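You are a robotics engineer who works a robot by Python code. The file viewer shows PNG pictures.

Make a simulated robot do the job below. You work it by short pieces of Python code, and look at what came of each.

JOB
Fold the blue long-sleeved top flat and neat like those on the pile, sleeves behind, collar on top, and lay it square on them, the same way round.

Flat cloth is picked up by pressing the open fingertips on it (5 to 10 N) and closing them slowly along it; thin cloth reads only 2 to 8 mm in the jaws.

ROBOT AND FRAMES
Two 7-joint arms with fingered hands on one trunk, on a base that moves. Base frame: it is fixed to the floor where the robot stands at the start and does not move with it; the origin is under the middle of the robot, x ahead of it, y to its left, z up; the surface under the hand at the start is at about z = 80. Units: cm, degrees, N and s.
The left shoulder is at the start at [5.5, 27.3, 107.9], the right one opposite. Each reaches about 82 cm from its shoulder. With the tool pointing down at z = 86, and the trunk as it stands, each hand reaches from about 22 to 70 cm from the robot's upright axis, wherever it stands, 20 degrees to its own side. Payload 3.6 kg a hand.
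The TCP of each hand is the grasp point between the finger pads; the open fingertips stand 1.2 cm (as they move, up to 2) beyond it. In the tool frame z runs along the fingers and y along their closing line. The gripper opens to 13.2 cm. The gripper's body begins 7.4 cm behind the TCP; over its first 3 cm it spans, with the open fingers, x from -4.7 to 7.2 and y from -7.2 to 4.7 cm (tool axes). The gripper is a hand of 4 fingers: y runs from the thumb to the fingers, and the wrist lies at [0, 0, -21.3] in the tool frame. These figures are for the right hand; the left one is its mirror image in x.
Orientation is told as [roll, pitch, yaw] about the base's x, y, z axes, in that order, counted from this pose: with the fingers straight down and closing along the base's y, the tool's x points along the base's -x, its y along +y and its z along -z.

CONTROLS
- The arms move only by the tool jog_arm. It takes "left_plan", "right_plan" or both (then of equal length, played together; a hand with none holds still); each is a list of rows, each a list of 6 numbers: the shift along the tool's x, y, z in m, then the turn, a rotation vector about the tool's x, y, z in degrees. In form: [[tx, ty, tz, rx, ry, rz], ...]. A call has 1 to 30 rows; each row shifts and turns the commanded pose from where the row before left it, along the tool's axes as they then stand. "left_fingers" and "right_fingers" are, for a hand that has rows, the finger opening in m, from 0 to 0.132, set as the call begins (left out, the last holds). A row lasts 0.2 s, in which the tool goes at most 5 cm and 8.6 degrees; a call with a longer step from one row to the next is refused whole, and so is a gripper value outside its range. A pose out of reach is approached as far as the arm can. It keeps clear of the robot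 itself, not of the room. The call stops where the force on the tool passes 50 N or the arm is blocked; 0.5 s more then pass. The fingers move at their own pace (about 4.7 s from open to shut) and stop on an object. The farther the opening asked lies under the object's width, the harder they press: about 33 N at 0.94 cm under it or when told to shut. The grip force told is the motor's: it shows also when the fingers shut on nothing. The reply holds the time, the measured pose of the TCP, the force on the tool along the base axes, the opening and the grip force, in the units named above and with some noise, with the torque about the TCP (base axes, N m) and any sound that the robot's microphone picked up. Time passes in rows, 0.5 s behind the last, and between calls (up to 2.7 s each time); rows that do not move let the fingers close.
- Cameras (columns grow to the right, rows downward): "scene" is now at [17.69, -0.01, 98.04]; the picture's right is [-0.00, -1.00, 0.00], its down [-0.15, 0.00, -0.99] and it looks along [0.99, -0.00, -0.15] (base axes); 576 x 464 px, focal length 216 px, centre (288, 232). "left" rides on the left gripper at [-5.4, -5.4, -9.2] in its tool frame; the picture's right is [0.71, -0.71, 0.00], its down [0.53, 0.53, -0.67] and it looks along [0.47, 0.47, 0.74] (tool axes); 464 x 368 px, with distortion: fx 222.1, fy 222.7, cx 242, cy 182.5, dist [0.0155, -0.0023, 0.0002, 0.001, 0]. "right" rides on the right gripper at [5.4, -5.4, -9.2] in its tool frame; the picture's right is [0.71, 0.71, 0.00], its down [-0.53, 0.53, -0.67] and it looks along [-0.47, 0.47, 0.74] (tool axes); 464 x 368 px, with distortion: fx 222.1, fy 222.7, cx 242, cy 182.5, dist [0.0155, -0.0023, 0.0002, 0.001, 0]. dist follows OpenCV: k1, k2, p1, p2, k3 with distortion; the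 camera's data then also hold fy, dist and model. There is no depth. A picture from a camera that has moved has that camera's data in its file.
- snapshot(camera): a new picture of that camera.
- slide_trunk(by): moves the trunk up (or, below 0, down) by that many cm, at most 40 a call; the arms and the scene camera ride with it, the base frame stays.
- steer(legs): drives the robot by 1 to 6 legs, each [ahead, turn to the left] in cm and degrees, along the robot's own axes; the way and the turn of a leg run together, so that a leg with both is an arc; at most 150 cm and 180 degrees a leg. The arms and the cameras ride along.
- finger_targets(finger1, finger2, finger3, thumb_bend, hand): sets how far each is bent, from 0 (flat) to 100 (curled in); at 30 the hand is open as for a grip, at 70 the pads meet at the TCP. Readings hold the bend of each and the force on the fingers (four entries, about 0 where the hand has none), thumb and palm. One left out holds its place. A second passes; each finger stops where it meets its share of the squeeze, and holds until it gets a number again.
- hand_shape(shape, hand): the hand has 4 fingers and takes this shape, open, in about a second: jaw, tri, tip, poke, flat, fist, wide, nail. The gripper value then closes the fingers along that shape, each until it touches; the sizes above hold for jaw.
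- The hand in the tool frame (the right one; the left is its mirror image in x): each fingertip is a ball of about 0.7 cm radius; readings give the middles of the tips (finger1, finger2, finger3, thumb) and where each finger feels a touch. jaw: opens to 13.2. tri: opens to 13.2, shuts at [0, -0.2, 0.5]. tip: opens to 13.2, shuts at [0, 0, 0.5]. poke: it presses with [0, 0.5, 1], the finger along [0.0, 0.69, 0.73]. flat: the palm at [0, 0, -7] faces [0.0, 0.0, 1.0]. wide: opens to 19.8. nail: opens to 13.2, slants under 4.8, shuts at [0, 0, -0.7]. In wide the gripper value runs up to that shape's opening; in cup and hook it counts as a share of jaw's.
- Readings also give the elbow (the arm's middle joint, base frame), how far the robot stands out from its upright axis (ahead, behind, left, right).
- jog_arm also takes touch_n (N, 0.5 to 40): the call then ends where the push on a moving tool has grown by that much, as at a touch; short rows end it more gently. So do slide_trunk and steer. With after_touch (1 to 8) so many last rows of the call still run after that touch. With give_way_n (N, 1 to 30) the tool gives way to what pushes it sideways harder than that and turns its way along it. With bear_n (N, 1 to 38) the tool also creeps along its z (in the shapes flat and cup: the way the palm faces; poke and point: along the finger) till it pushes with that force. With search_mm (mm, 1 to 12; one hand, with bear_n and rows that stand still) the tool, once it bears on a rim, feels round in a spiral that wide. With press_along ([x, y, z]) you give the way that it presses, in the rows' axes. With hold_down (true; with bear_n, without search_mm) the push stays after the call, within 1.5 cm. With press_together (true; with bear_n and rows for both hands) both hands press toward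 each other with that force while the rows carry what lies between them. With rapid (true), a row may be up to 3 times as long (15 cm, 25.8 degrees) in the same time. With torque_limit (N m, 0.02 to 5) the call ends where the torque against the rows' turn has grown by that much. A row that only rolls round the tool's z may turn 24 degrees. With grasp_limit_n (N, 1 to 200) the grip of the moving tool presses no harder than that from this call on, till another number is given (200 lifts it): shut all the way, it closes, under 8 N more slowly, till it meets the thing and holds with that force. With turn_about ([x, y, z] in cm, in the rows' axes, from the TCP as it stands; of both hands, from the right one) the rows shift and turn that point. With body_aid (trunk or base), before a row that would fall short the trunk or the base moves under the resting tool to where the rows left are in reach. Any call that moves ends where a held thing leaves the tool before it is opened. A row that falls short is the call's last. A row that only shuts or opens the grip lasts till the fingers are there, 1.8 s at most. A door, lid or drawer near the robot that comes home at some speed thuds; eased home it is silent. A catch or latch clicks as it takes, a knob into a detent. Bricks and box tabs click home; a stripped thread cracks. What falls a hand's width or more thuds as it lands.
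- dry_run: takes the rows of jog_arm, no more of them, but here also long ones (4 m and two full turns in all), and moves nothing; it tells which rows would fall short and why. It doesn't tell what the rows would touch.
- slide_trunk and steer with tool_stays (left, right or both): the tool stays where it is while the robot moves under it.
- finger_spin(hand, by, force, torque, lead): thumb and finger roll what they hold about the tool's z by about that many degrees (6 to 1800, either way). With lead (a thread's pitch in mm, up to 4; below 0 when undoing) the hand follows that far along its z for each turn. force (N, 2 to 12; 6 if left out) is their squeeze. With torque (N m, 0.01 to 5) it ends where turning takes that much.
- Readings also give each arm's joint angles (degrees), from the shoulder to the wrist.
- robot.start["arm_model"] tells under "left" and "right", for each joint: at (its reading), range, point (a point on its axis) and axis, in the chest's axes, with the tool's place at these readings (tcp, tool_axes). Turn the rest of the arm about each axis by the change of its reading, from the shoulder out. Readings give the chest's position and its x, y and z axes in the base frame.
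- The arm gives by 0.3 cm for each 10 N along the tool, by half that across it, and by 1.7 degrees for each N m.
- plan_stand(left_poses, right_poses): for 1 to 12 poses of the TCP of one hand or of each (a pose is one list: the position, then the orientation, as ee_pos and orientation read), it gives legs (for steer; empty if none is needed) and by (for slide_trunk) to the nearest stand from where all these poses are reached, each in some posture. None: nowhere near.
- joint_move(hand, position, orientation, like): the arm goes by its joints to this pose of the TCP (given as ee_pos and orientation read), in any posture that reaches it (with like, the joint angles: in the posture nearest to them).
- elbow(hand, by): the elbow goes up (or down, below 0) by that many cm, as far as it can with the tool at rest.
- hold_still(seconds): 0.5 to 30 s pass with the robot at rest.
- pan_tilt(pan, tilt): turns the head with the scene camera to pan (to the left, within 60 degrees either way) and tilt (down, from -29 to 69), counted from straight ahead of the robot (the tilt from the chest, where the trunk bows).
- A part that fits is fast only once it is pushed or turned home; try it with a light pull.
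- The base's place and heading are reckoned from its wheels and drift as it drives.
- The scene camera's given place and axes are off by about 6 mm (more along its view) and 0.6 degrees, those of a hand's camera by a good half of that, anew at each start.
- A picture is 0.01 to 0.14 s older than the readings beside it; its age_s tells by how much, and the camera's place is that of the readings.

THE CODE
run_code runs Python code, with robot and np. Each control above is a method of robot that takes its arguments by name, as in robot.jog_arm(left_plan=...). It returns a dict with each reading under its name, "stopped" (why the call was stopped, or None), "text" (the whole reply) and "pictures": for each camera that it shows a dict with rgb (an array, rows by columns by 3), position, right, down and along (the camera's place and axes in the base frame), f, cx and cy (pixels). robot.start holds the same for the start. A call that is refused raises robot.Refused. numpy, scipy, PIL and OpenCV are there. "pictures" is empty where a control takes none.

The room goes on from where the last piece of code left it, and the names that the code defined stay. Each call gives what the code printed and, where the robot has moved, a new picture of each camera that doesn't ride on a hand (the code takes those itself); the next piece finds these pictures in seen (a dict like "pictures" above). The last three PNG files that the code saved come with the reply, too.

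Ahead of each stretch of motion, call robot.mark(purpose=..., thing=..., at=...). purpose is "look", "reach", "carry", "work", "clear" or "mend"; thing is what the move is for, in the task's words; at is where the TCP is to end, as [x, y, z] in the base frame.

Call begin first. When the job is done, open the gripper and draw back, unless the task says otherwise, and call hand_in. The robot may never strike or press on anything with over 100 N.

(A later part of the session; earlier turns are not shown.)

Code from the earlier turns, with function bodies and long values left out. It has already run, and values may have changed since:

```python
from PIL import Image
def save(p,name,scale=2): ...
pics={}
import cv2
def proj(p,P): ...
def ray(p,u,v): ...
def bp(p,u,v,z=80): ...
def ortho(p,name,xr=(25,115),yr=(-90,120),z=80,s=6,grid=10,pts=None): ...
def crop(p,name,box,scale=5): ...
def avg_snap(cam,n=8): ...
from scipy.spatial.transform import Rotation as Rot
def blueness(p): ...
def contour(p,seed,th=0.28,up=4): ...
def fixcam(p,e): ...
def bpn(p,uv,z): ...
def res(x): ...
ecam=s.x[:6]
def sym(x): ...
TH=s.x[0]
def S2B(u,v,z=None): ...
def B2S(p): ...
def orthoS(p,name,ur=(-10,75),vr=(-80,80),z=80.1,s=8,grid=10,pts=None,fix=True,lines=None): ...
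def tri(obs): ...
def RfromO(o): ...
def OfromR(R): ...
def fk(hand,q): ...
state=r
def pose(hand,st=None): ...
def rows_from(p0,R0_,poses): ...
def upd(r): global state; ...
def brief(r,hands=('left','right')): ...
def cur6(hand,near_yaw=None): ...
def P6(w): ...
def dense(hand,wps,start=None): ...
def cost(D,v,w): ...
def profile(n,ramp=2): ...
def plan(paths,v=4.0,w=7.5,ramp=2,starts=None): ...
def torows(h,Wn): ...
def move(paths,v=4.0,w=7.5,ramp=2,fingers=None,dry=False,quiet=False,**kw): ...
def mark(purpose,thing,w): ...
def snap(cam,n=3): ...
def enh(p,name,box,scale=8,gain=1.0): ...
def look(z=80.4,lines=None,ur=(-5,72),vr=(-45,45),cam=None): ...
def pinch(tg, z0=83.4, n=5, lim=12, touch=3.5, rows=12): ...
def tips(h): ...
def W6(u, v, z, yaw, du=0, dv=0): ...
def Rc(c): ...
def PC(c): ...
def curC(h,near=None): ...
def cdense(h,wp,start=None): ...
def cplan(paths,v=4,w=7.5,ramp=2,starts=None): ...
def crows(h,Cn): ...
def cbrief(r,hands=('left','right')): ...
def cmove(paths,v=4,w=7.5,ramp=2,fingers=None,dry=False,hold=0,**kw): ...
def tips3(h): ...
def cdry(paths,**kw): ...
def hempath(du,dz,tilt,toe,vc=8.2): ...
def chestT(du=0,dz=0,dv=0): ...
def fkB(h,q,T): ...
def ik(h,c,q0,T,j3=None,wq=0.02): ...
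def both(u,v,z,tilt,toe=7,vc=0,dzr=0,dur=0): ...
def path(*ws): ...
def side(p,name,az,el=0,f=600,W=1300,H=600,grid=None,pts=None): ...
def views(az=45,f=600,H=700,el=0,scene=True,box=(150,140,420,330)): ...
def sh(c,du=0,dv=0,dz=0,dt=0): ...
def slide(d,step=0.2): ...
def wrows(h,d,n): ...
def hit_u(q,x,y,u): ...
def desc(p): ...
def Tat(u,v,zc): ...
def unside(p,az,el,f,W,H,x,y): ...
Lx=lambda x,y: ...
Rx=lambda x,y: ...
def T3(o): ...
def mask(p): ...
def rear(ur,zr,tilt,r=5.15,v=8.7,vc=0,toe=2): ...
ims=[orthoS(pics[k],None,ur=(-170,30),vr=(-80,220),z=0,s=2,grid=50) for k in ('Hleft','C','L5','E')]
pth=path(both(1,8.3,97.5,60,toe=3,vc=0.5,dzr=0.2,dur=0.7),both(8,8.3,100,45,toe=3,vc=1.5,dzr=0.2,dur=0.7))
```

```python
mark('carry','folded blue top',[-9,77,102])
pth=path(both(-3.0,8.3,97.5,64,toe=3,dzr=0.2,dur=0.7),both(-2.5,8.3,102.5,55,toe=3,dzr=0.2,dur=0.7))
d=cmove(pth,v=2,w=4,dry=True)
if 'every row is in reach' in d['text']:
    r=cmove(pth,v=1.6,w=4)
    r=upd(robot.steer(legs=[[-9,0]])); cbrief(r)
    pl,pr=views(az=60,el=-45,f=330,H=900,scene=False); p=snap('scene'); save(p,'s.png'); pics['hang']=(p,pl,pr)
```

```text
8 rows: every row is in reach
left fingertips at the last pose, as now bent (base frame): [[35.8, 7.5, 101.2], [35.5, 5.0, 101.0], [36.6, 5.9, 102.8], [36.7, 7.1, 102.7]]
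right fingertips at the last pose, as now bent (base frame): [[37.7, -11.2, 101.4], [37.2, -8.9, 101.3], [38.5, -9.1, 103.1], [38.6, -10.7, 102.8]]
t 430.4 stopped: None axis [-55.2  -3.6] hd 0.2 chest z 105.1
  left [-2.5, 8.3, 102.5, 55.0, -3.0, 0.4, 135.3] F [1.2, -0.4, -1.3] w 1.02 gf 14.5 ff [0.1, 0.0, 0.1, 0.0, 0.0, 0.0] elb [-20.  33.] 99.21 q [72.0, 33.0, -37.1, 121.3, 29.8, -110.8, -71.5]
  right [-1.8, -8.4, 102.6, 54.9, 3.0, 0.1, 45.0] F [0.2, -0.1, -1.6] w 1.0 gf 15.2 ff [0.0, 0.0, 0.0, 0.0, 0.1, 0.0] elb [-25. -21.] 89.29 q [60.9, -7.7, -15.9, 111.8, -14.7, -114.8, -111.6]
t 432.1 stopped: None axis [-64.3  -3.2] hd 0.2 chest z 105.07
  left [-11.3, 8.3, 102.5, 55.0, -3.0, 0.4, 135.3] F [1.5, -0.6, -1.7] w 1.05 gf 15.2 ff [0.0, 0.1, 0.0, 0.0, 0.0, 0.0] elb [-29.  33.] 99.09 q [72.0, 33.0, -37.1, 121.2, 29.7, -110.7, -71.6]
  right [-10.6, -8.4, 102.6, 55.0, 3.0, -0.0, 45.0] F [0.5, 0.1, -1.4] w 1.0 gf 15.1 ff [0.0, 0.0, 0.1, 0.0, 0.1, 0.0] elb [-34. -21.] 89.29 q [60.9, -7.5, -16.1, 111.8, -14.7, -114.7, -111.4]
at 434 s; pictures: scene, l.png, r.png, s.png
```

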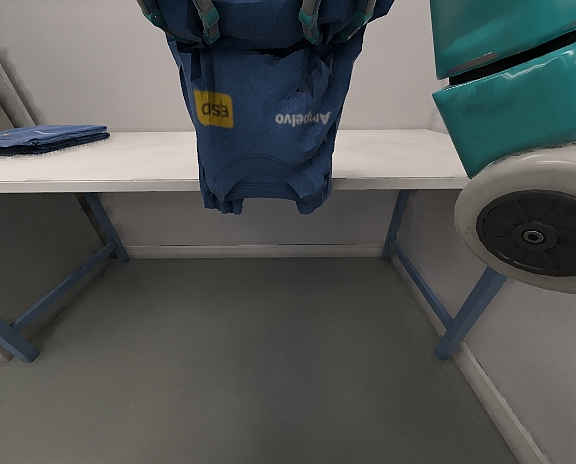

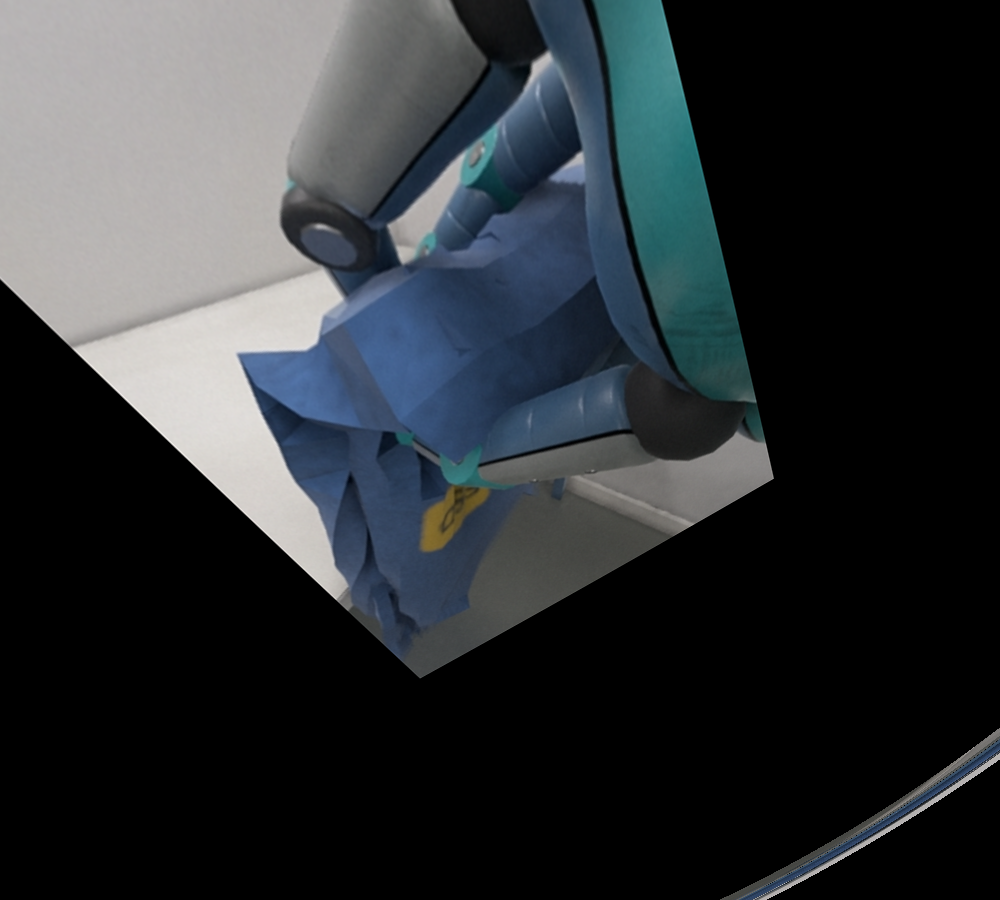

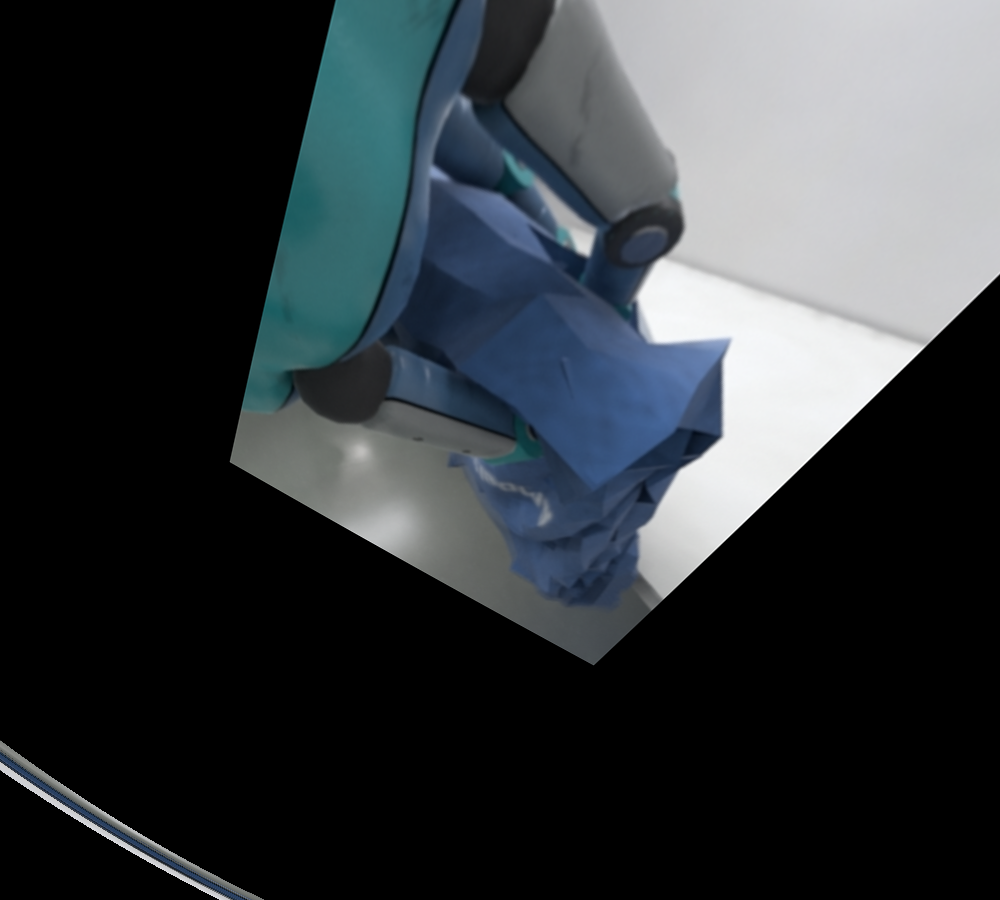

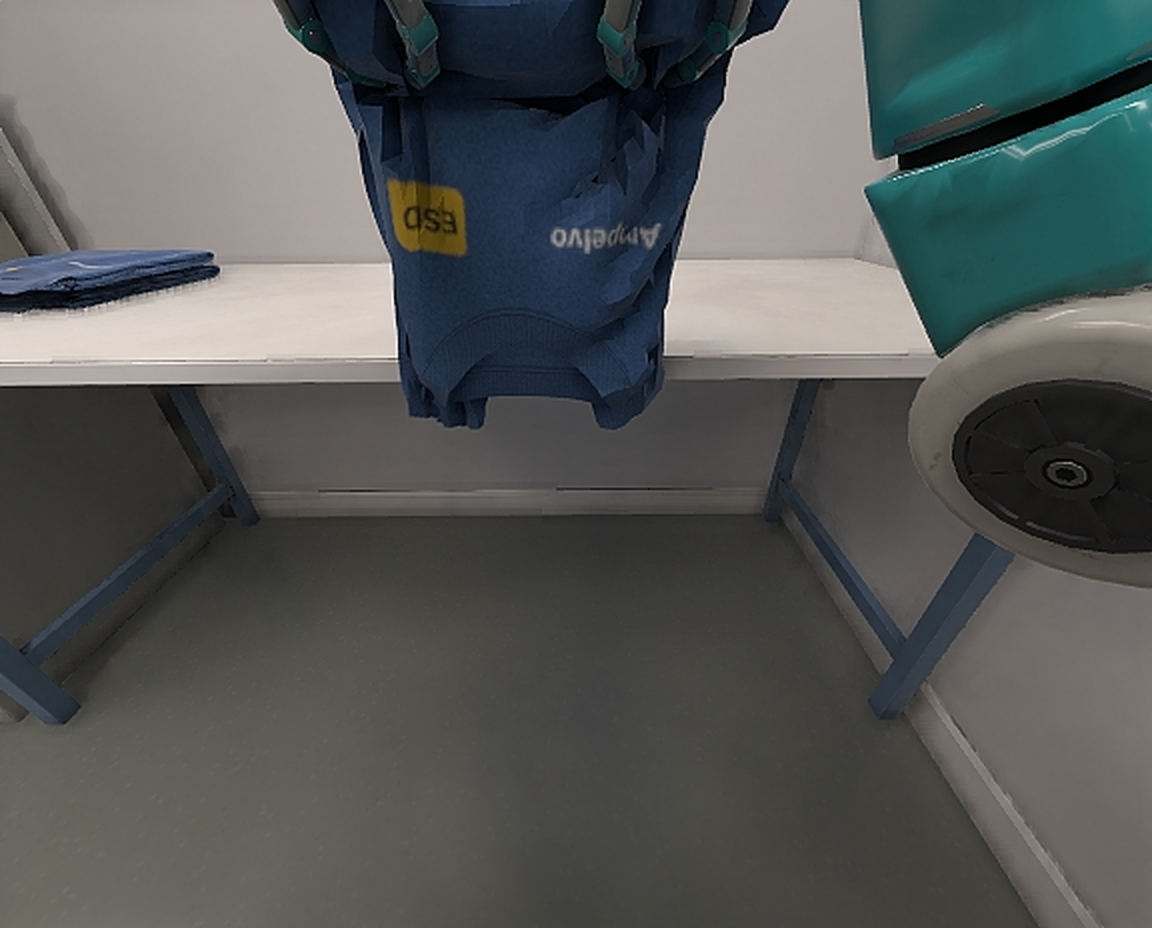

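```python
p=pics['hang'][0]; q=fixcam(p,ecam)
for nm,(x,y) in {'collar tip L':(447,404),'collar tip R':(606,402),'hem L':(470,429),'hem R':(612,430),'edge L low':(402,385),'edge R low':(664,370),'edge L mid':(383,230),'edge R mid':(690,200),'edge L top':(335,85),'edge R top':(724,95)}.items(): print(nm,hit_u(q,x/2,y/2,-11.5),hit_u(q,x/2,y/2,-9))
r=upd(robot.elbow(hand='right',by=20)); cbrief(r,('right',))
```

```text
collar tip L [-11.5   8.5  79.1] [-9.   9.3 77.9]
collar tip R [-11.5  -5.5  79.1] [-9.  -5.7 78. ]
hem L [-11.5   6.8  76.6] [-9.   7.5 75.2]
hem R [-11.5  -6.2  76.3] [-9.  -6.4 75. ]
edge L low [-11.5  12.1  80.9] [-9.  13.2 79.9]
edge R low [-11.5 -10.4  82. ] [ -9.  -10.9  81.1]
edge L mid [-11.5  10.8  92.7] [-9.  11.8 92.5]
edge R mid [-11.5 -11.   94.3] [ -9.  -11.6  94.3]
edge L top [-11.5  11.8 100.6] [ -9.   12.9 101. ]
edge R top [-11.5 -12.4  99.9] [ -9.  -13.  100.3]
t 434.7 stopped: None axis [-64.2  -3.2] hd 0.2 chest z 105.08
  right [-10.6, -8.4, 102.6, 55.0, 3.0, -0.0, 45.0] F [0.5, -0.2, -1.6] w 1.0 gf 15.1 ff [0.0, 0.1, 0.0, 0.1, 0.0, 0.1] elb [-34. -21.] 89.28 q [60.9, -7.5, -16.1, 111.8, -14.7, -114.8, -111.4]
  >> right hand out of reach, approached as far as the arm can: row 1
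at 435 s; pictures: scene
```

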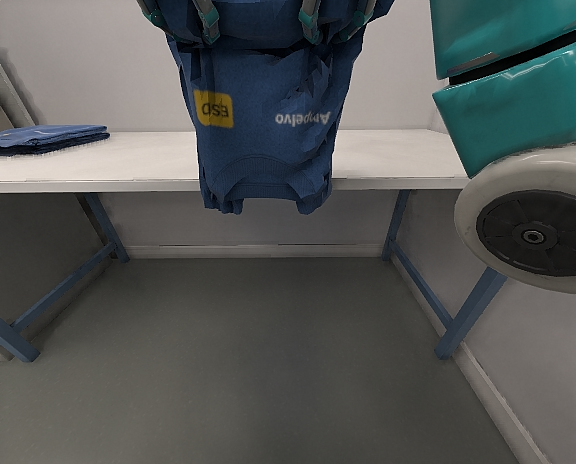

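```python
r=cmove(path(both(-10.5,8.3,94,56,toe=3,vc=4.5,dzr=0.2,dur=0.7)),v=1.5,w=4)
r=upd(robot.elbow(hand='right',by=20)); cbrief(r,('right',))
save(snap('scene'),'s.png')
```

```text
t 437.6 stopped: None axis [-64.2  -3.2] hd 0.2 chest z 105.09
  left [-10.6, 12.8, 94.0, 56.0, -3.0, 0.1, 135.0] F [1.1, -0.4, -1.1] w 1.05 gf 14.7 ff [0.1, 0.0, 0.0, 0.0, 0.0, 0.0] elb [-34.  40.] 95.19 q [59.4, 43.2, -43.2, 126.3, 24.0, -96.5, -68.7]
  right [-9.9, -3.9, 94.2, 56.1, 3.0, -0.1, 45.1] F [0.3, -0.1, -1.1] w 1.0 gf 15.1 ff [0.0, 0.0, 0.0, 0.0, 0.0, 0.0] elb [-37. -22.] 85.01 q [50.9, -8.0, -27.7, 105.8, -18.3, -101.9, -101.7]
t 439.6 stopped: None axis [-64.2  -3.2] hd 0.2 chest z 104.89
  right [-9.9, -3.8, 94.2, 56.2, 3.0, 0.1, 45.0] F [0.3, 0.4, -1.4] w 1.0 gf 14.8 ff [0.0, 0.0, 0.1, 0.0, 0.0, 0.0] elb [-27. -34.] 105.2 q [88.4, 27.8, -70.3, 107.7, 31.6, -94.7, -44.8]
at 440 s; pictures: scene, s.png
```

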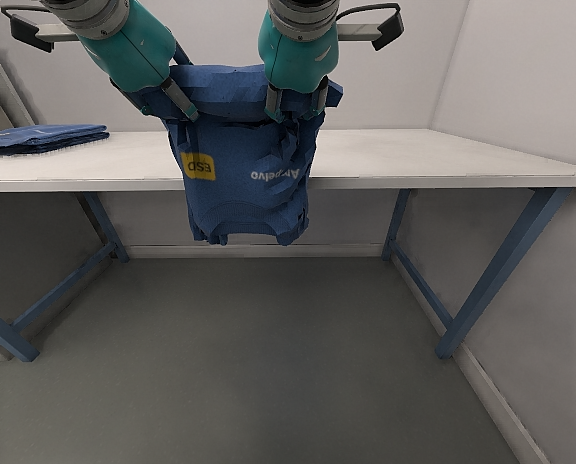

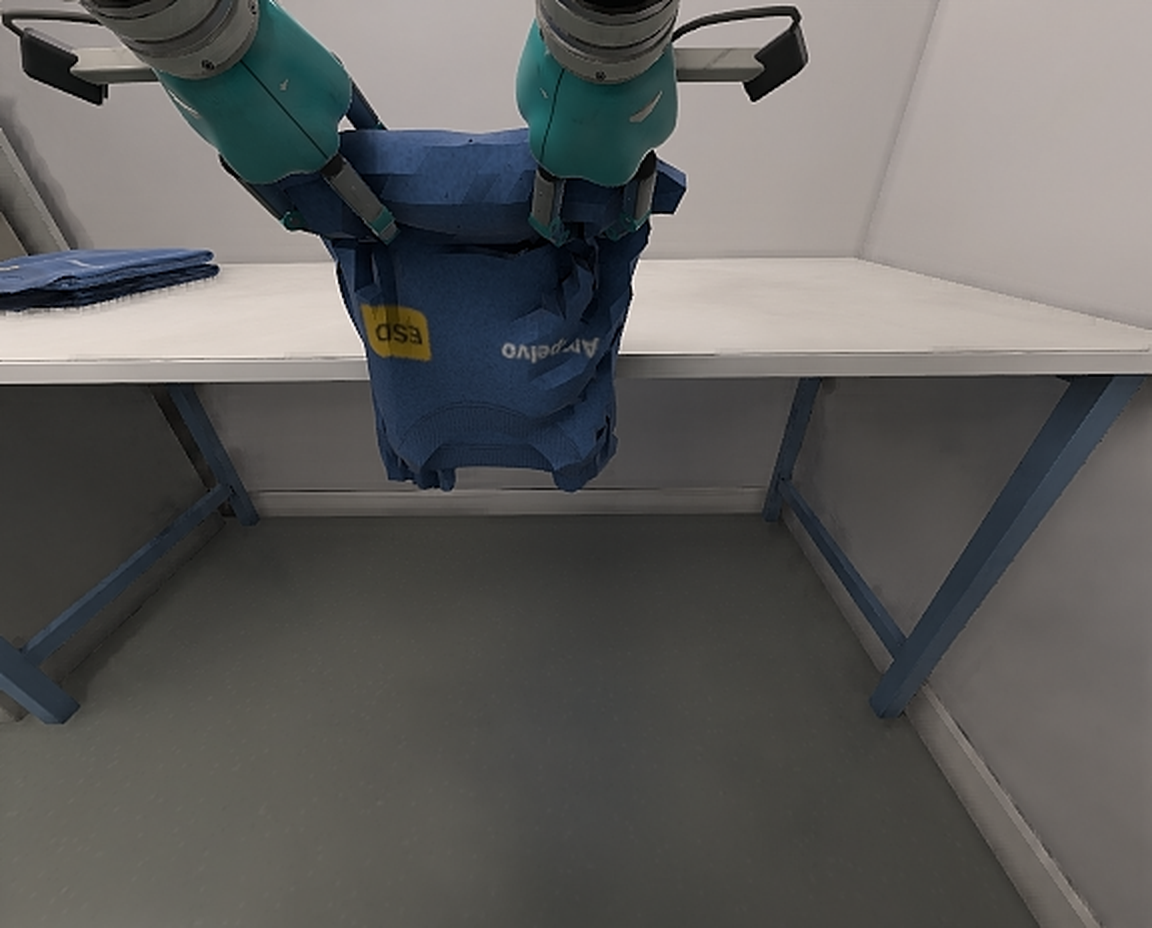

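```python
mark('carry','folded blue top',[-8,85,94])
r=upd(robot.steer(legs=[[0,92],[72,0],[0,-61]])); cbrief(r)
p=snap('scene'); pics['P1']=p; save(p,'s.png'); orthoS(p,'o1.png',ur=(-8,72),vr=(50,125),z=84.6,s=12,grid=10)
```

```text
t 451.0 stopped: None axis [-68.8  65.9] hd 31.9 chest z 104.91
  left [-31.7, 107.9, 94.0, 51.7, -3.0, 25.9, 154.1] F [1.5, 0.0, -1.3] w 1.0 gf 14.9 ff [0.1, 0.0, 0.0, 0.1, 0.0, 0.0] elb [-65. 119.] 95.11 q [59.7, 43.3, -43.0, 126.5, 24.3, -96.8, -68.7]
  right [-22.4, 94.1, 94.3, 51.7, 3.0, 25.9, 64.1] F [-0.1, 0.4, -1.1] w 0.97 gf 15.1 ff [0.0, 0.1, 0.0, 0.0, 0.1, 0.0] elb [-21.  60.] 105.09 q [88.2, 27.8, -70.2, 107.7, 31.5, -94.7, -45.0]
at 452 s; pictures: scene, s.png, o1.png
```

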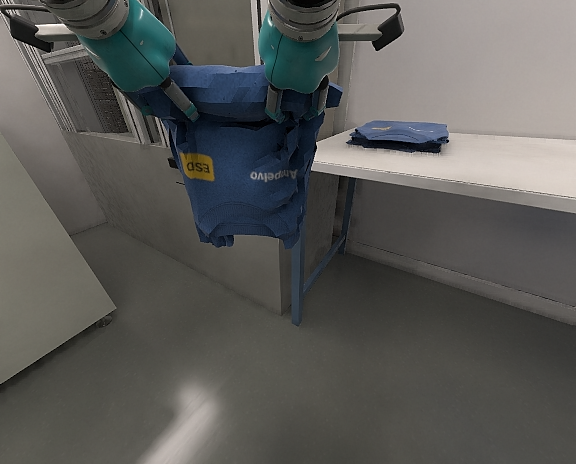

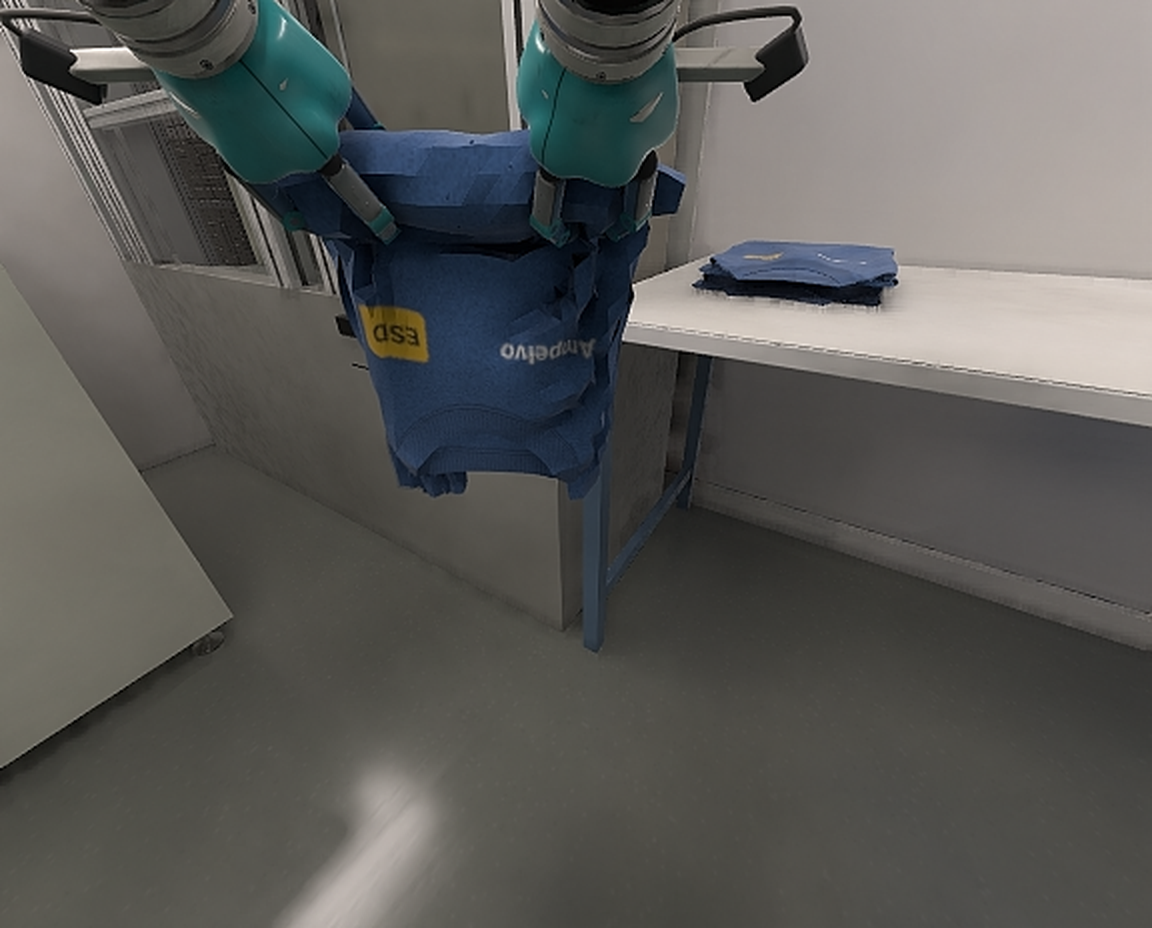

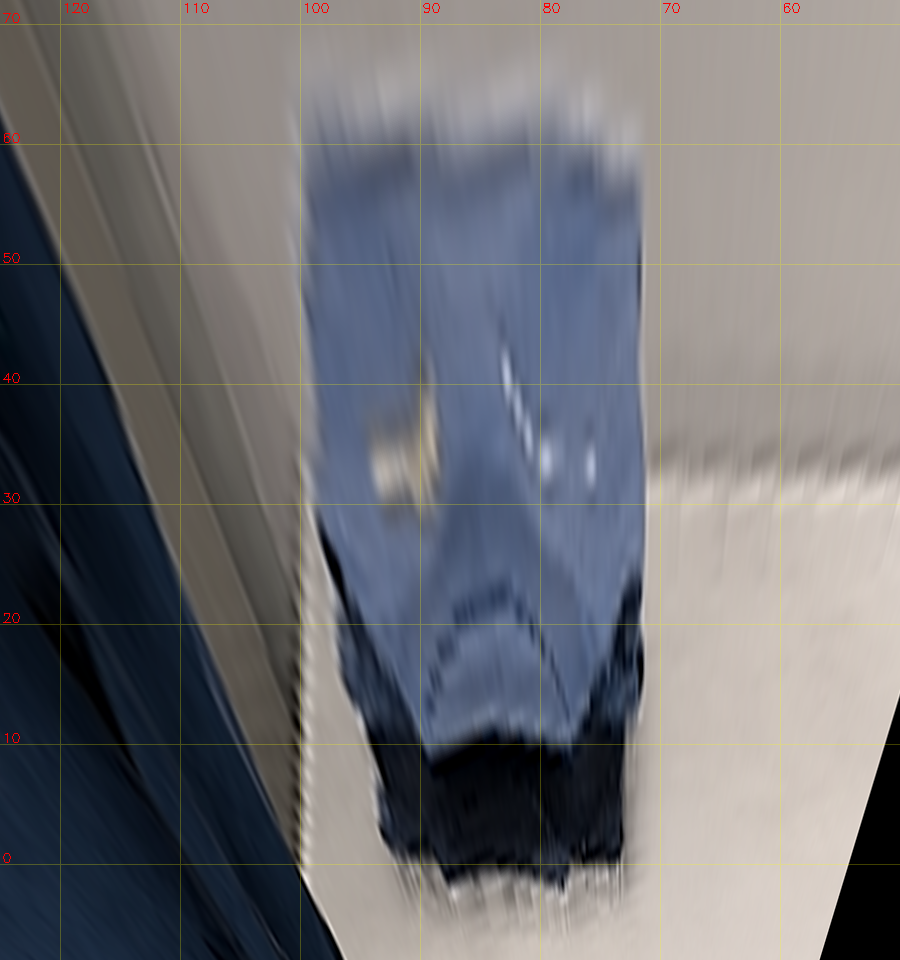

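```python
p=pics['P1']; q=fixcam(p,ecam)
crop(p,'a.png',(335,110,465,165),10); crop(pics['B'],'b.png',(225,170,335,230),10); crop(p,'c.png',(265,290,325,340),12)
for nm,(x,y,z) in {'leg a':(584,648,0),'leg b':(598,652,0),'leg c':(603,648,0),'cab':(565,630,0),'front1':(640,322,79.8),'front2':(1150,398,79.8),'frontlow2':(1150,426,77.3),'back1':(910,265,79.8),'back2':(1150,279,79.8),'left':(640,283,79.8),'left2':(706,257,79.8)}.items(): print(nm,B2S(bp(q,x/2,y/2,z)).round(1))
print(B2S(q['position']),q['position'][2])
```

```text
leg a [  2.2 108.7]
leg b [  3.  105.2]
leg c [  4.6 104.7]
cab [  4.2 115.4]
front1 [ 0.5 99.1]
front2 [-1.3 52.4]
frontlow2 [-0.7 51. ]
back1 [75.3 66.7]
back2 [74.8 29.5]
left [ 26.6 110.8]
left2 [ 68.2 110.9]
[-54.15254565  75.66088444] 94.78346741738301
at 452 s; pictures: a.png, b.png, c.png
```

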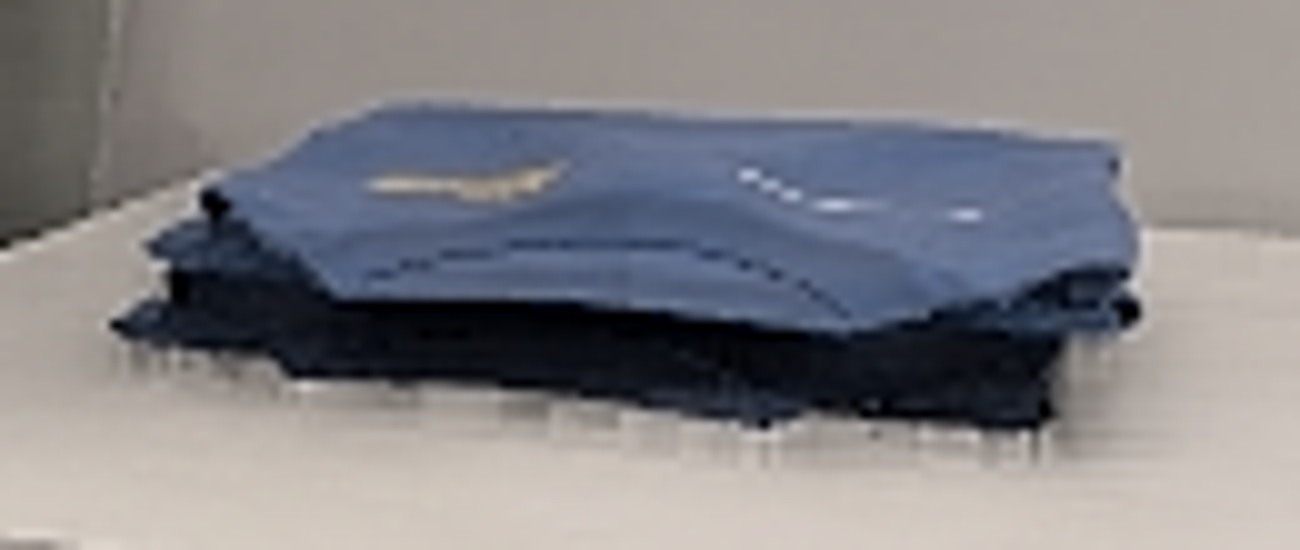

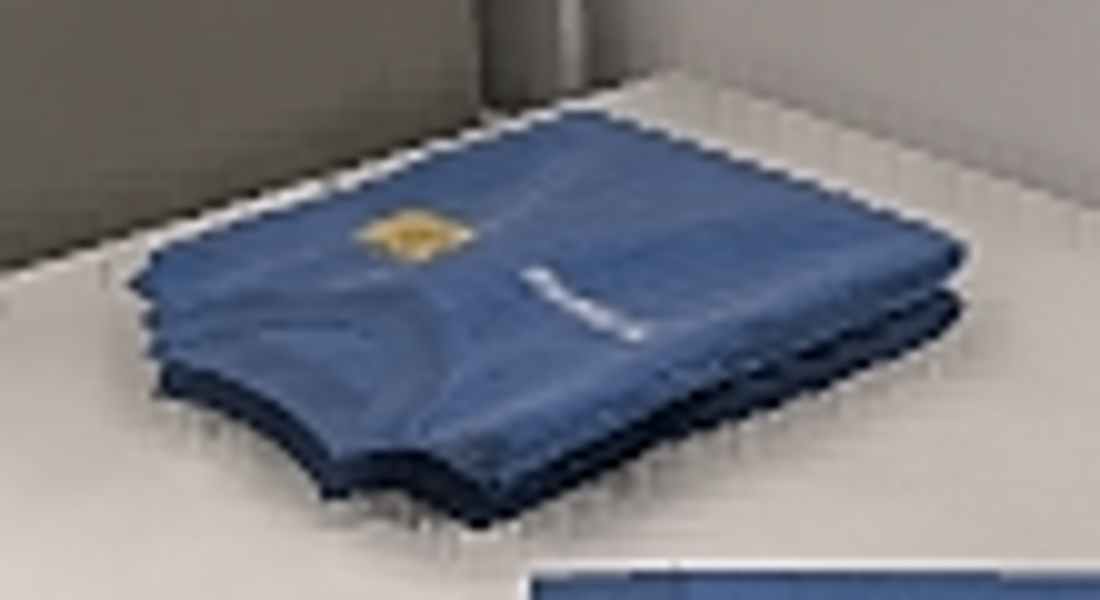

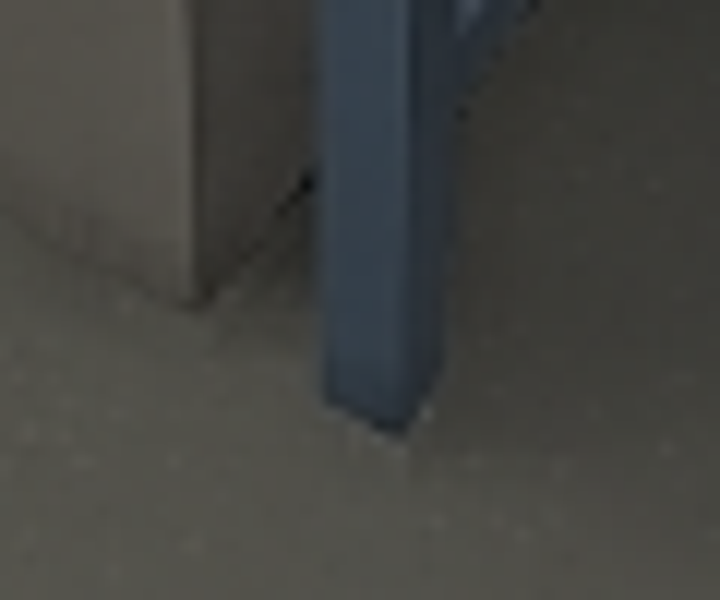

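```python
def Tpose(u,v,psi,zc=None):
    x,y,hd=state['robot x, y, heading']; d=np.radians(psi+TH-hd); Rz=Rot.from_euler('z',d).as_matrix()
    c=np.array(state['chest position'])-[x,y,0]; c=Rz@c+np.r_[S2B(u,v),0]
    if zc: c[2]=zc
    return c,Rz@np.array(state['chest axes']).T
print('side sign',Rc([0,0,0,25,0,12,45])[:,2].round(2))
for au,av,psi in ((-19,75,4),(-19,72,8),(-18,73.5,6)):
  T=Tpose(au,av,psi); print('stand',au,av,psi)
  for c in ([50,92,25,10],[50,88,20,10],[55,90,36,10]):
    out=[]
    for h,sg,y0 in (('left',1,135),('right',-1,45)):
        q0=np.array([80,20,-75,60,70,-80,-70.]); cc=[c[0],85.3+sg*8.3,c[1],c[2],0,c[3],y0]
        q_,e,el=ik(h,cc,q0,T,-70); out.append((q_.round(0).tolist(),round(e,1),el.round(0).tolist()))
    print('  ',c,out)
```

```text
side sign [ 0.4   0.24 -0.89]
stand -19 75 4
   [50, 92, 25, 10] [([96.0, 23.0, -70.0, 44.0, 67.0, -81.0, -95.0], np.float64(0.0), [16.0, 105.0, 109.0]), ([98.0, 18.0, -70.0, 41.0, 78.0, -70.0, -88.0], np.float64(0.0), [20.0, 54.0, 109.0])]
   [50, 88, 20, 10] [([95.0, 17.0, -70.0, 32.0, 69.0, -79.0, -102.0], np.float64(0.0), [16.0, 101.0, 107.0]), ([96.0, 12.0, -70.0, 29.0, 83.0, -70.0, -96.0], np.float64(0.0), [19.0, 57.0, 107.0])]
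   [55, 90, 36, 10] [([94.0, 17.0, -70.0, 33.0, 58.0, -67.0, -96.0], np.float64(0.0), [16.0, 102.0, 107.0]), ([96.0, 12.0, -70.0, 30.0, 70.0, -57.0, -93.0], np.float64(0.0), [19.0, 57.0, 107.0])]
stand -19 72 8
   [50, 92, 25, 10] [([98.0, 17.0, -70.0, 33.0, 69.0, -77.0, -104.0], np.float64(0.0), [14.0, 101.0, 109.0]), ([97.0, 20.0, -70.0, 45.0, 77.0, -71.0, -83.0], np.float64(0.0), [21.0, 52.0, 109.0])]
   [50, 88, 20, 10] [([98.0, 7.0, -70.0, 11.0, 72.0, -74.0, -115.0], np.float64(0.4), [14.0, 95.0, 107.0]), ([95.0, 15.0, -70.0, 35.0, 80.0, -71.0, -90.0], np.float64(0.0), [21.0, 55.0, 107.0])]
   [55, 90, 36, 10] [([98.0, 6.0, -70.0, 11.0, 65.0, -59.0, -110.0], np.float64(0.3), [14.0, 95.0, 107.0]), ([94.0, 16.0, -70.0, 36.0, 67.0, -59.0, -86.0], np.float64(0.0), [21.0, 54.0, 107.0])]
stand -18 73.5 6
   [50, 92, 25, 10] [([96.0, 23.0, -70.0, 46.0, 67.0, -81.0, -96.0], np.float64(0.0), [16.0, 104.0, 109.0]), ([97.0, 21.0, -70.0, 49.0, 76.0, -71.0, -82.0], np.float64(0.0), [22.0, 52.0, 109.0])]
   [50, 88, 20, 10] [([95.0, 17.0, -70.0, 35.0, 69.0, -80.0, -102.0], np.float64(0.0), [16.0, 102.0, 107.0]), ([95.0, 17.0, -70.0, 40.0, 80.0, -71.0, -88.0], np.float64(0.0), [21.0, 54.0, 107.0])]
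   [55, 90, 36, 10] [([94.0, 18.0, -70.0, 36.0, 58.0, -67.0, -96.0], np.float64(0.0), [16.0, 102.0, 107.0]), ([94.0, 17.0, -70.0, 41.0, 66.0, -60.0, -84.0], np.float64(0.0), [21.0, 54.0, 106.0])]
at 452 s; pictures: none, as the robot has not moved
```

```python
r=upd(robot.steer(legs=[[11,-3],[0,-24]])); cbrief(r)
p=snap('scene'); pics['P2']=p; save(p,'s.png')
```

```text
t 455.8 stopped: None axis [-59.2  73.6] hd 5.5 chest z 104.91
  left [-7.6, 94.5, 94.0, 55.9, -3.0, 4.2, 138.0] F [1.2, -0.9, -1.3] w 1.0 gf 15.1 ff [0.1, 0.1, 0.1, 0.0, 0.0, 0.1] elb [-33. 120.] 95.09 q [59.8, 43.1, -43.1, 126.4, 24.3, -96.9, -68.6]
  right [-5.4, 78.0, 94.3, 56.0, 3.0, 4.3, 47.9] F [0.1, 0.5, -1.2] w 0.97 gf 14.5 ff [0.0, 0.0, 0.1, 0.1, 0.1, 0.1] elb [-20.  47.] 105.1 q [88.2, 27.9, -70.1, 107.8, 31.6, -94.8, -45.1]
at 456 s; pictures: scene, s.png
```

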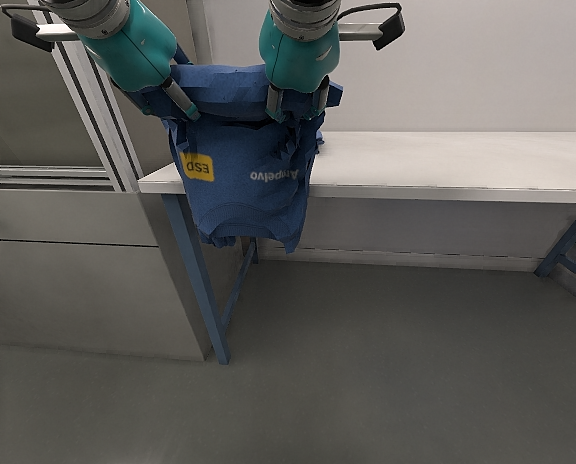

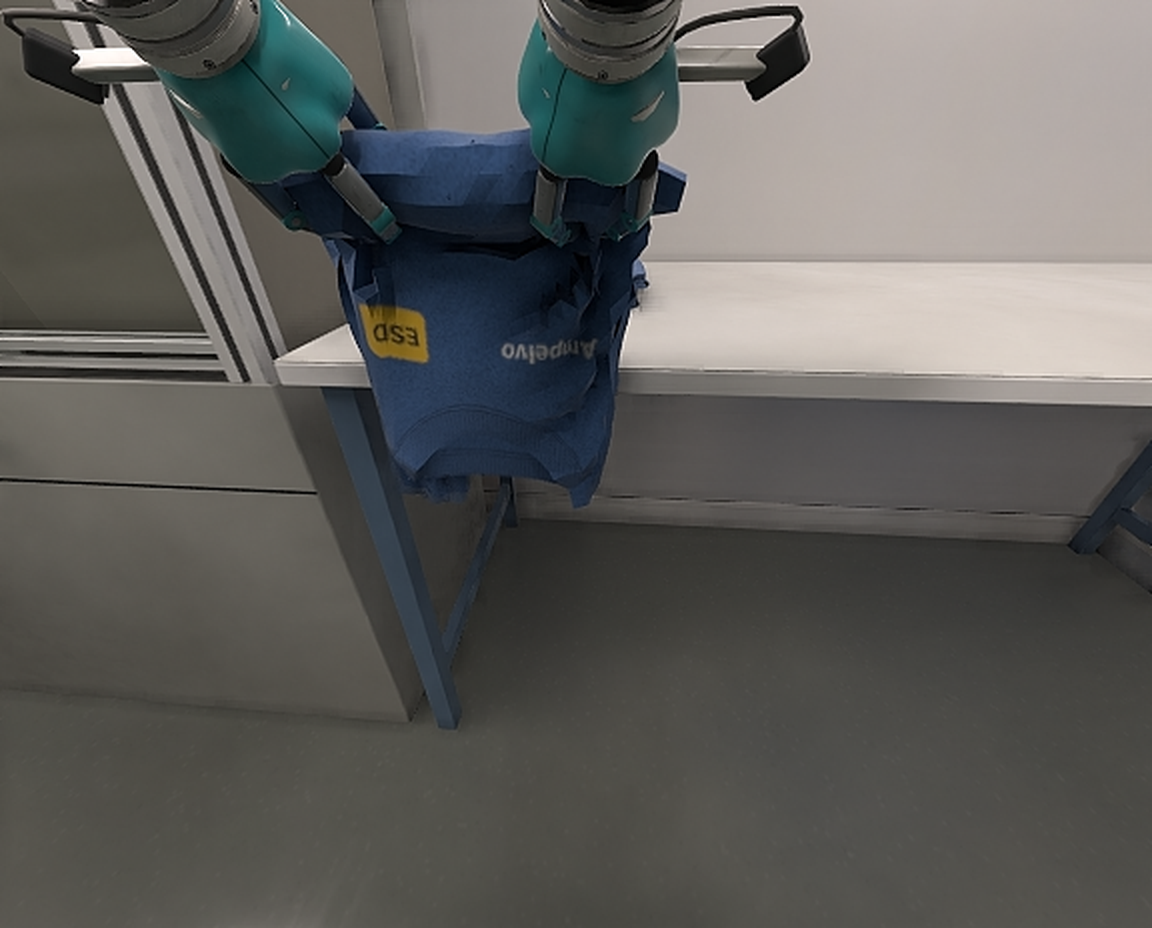

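```python
def edge_pts(p,xs,y0f,sign,w=4):
    g=cv2.GaussianBlur(p['rgb'].astype(np.float32).mean(2),(5,1),0); out=[]
    for x in xs:
        y0=int(y0f(x)); d=sign*np.diff(g[y0-w:y0+w+1,x]); k=int(d.argmax()); a=d[max(k-1,0):k+2].clip(0); ks=np.arange(max(k-1,0),max(k-1,0)+len(a))
        out.append((x+0.5,y0-w+1+(a*ks).sum()/a.sum()))
    return out
for nm,p,xs,f in (('before',pics['hang'][0],list(range(10,180,20))+list(range(345,450,20)),lambda x:193-x*4/450),('now',pics['P2'],[145,155,165,175]+list(range(320,570,25)),lambda x:193+(x-140)*10/436)):
    q=fixcam(p,ecam); P=np.array([B2S(bp(q,x,y,77.3)) for x,y in edge_pts(p,xs,f,-1)]); c=np.polyfit(P[:,1],P[:,0],1); print(nm,'slab lower edge slope deg',np.degrees(c[0]).round(2),'u at v=0,85',np.polyval(c,[0,85]).round(2),np.abs(np.polyval(c,P[:,1])-P[:,0]).max().round(2))
q0=fixcam(pics['hang'][0],ecam); q1=fixcam(pics['P2'],ecam)
for nm,a,b in (('LF leg inner front',(66,724),(457,728)),('LB leg inner front',(254,525),(515,527)),('RB leg inner front',(764,520),(1078,553)),('cab',(20,721),(410,721))):
    print(nm,B2S(bp(q0,a[0]/2,a[1]/2,0)).round(1),B2S(bp(q1,b[0]/2,b[1]/2,0)).round(1))
print('table corner',B2S(bp(q1,275/2,361/2,79.8)).round(1),'cab corner top',[hit_u(q1,272/2,380/2,u) for u in (2,4)],[hit_u(q1,160/2,50/2,u) for u in (2,4)])
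crop(pics['P2'],'a.png',(190,320,250,375),10); crop(pics['hang'][0],'b.png',(0,320,60,375),10)
```

```text
before slab lower edge slope deg 0.27 u at v=0,85 [-1.67 -1.27] 0.22
now slab lower edge slope deg 0.1 u at v=0,85 [-1.1  -0.96] 0.2
LF leg inner front [  1.9 106.3] [  2.5 105.3]
LB leg inner front [ 66.6 106.6] [ 66.3 105.9]
RB leg inner front [ 66.4 -66.2] [ 66.4 -67.6]
cab [  2.6 116.8] [  3.1 115.7]
table corner [ -0.5 111.2] cab corner top [array([  2. , 114.6,  76.6]), array([  4. , 116.3,  75.8])] [array([  2. , 112.6, 104.5]), array([  4. , 114.3, 104.9])]
at 456 s; pictures: a.png, b.png
```

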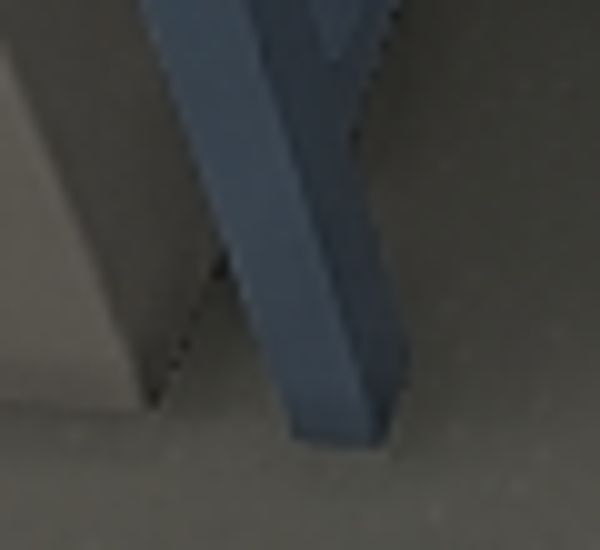

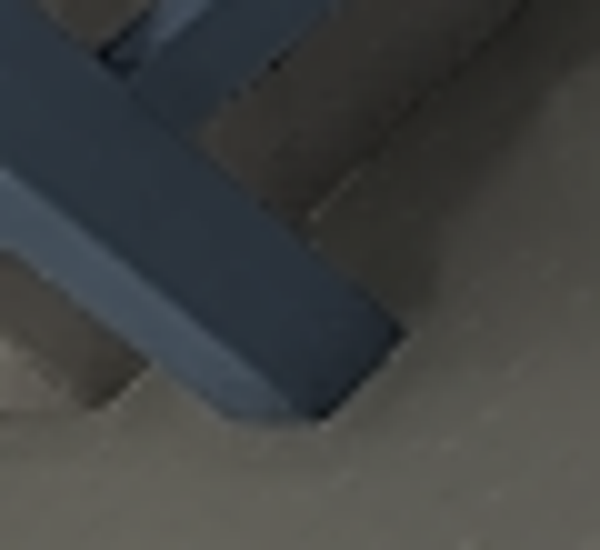

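```python
def lay(u,vc,z,tilt,side=10,half=8.3,dur=0.6,dzr=0.2,tr=0):
    return {'left':[u,vc+half,z,tilt,0,side,135],'right':[u+dur,vc-half,z+dzr,tilt+tr,0,side,45]}
mark('carry','folded blue top',[49.8,85,88])
pth=path(lay(1,84,94,44,side=7),lay(10.6,81.3,92.5,26))
d=cmove(pth,v=2,w=4,dry=True)
if 'every row is in reach' in d['text']:
    r=cmove(pth,v=1.8,w=4)
    p=snap('scene'); save(p,'s.png'); save(snap('left'),'l.png'); save(snap('right'),'r.png'); print(state['stands out'])
```

```text
12 rows: every row is in reach
left fingertips at the last pose, as now bent (base frame): [[42.8, 89.6, 91.5], [42.7, 87.0, 91.2], [44.3, 88.0, 92.4], [44.2, 89.0, 92.4]]
right fingertips at the last pose, as now bent (base frame): [[44.8, 70.9, 91.5], [44.2, 73.3, 91.9], [46.2, 72.9, 92.7], [46.1, 71.5, 92.4]]
t 459.7 stopped: None axis [-59.2  73.6] hd 5.5 chest z 104.91
  left [10.7, 89.6, 92.5, 26.2, 0.0, 9.9, 135.0] F [-0.6, 0.4, -1.0] w 1.0 gf 15.0 ff [0.0, 0.1, 0.0, 0.0, 0.0, 0.0] elb [-25.  97.] 107.5 q [95.9, 8.9, -45.7, 26.2, 43.6, -82.1, -105.1]
  right [11.3, 73.0, 92.6, 25.8, 0.0, 9.8, 45.1] F [-0.3, 0.0, -1.3] w 0.97 gf 15.3 ff [0.0, 0.1, 0.0, 0.1, 0.0, 0.0] elb [-20.  51.] 106.99 q [92.4, 20.5, -55.8, 43.7, 65.9, -75.5, -92.1]
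[73.0, 26.0, 35.0, 35.0]
at 462 s; pictures: scene, s.png, l.png, r.png
```

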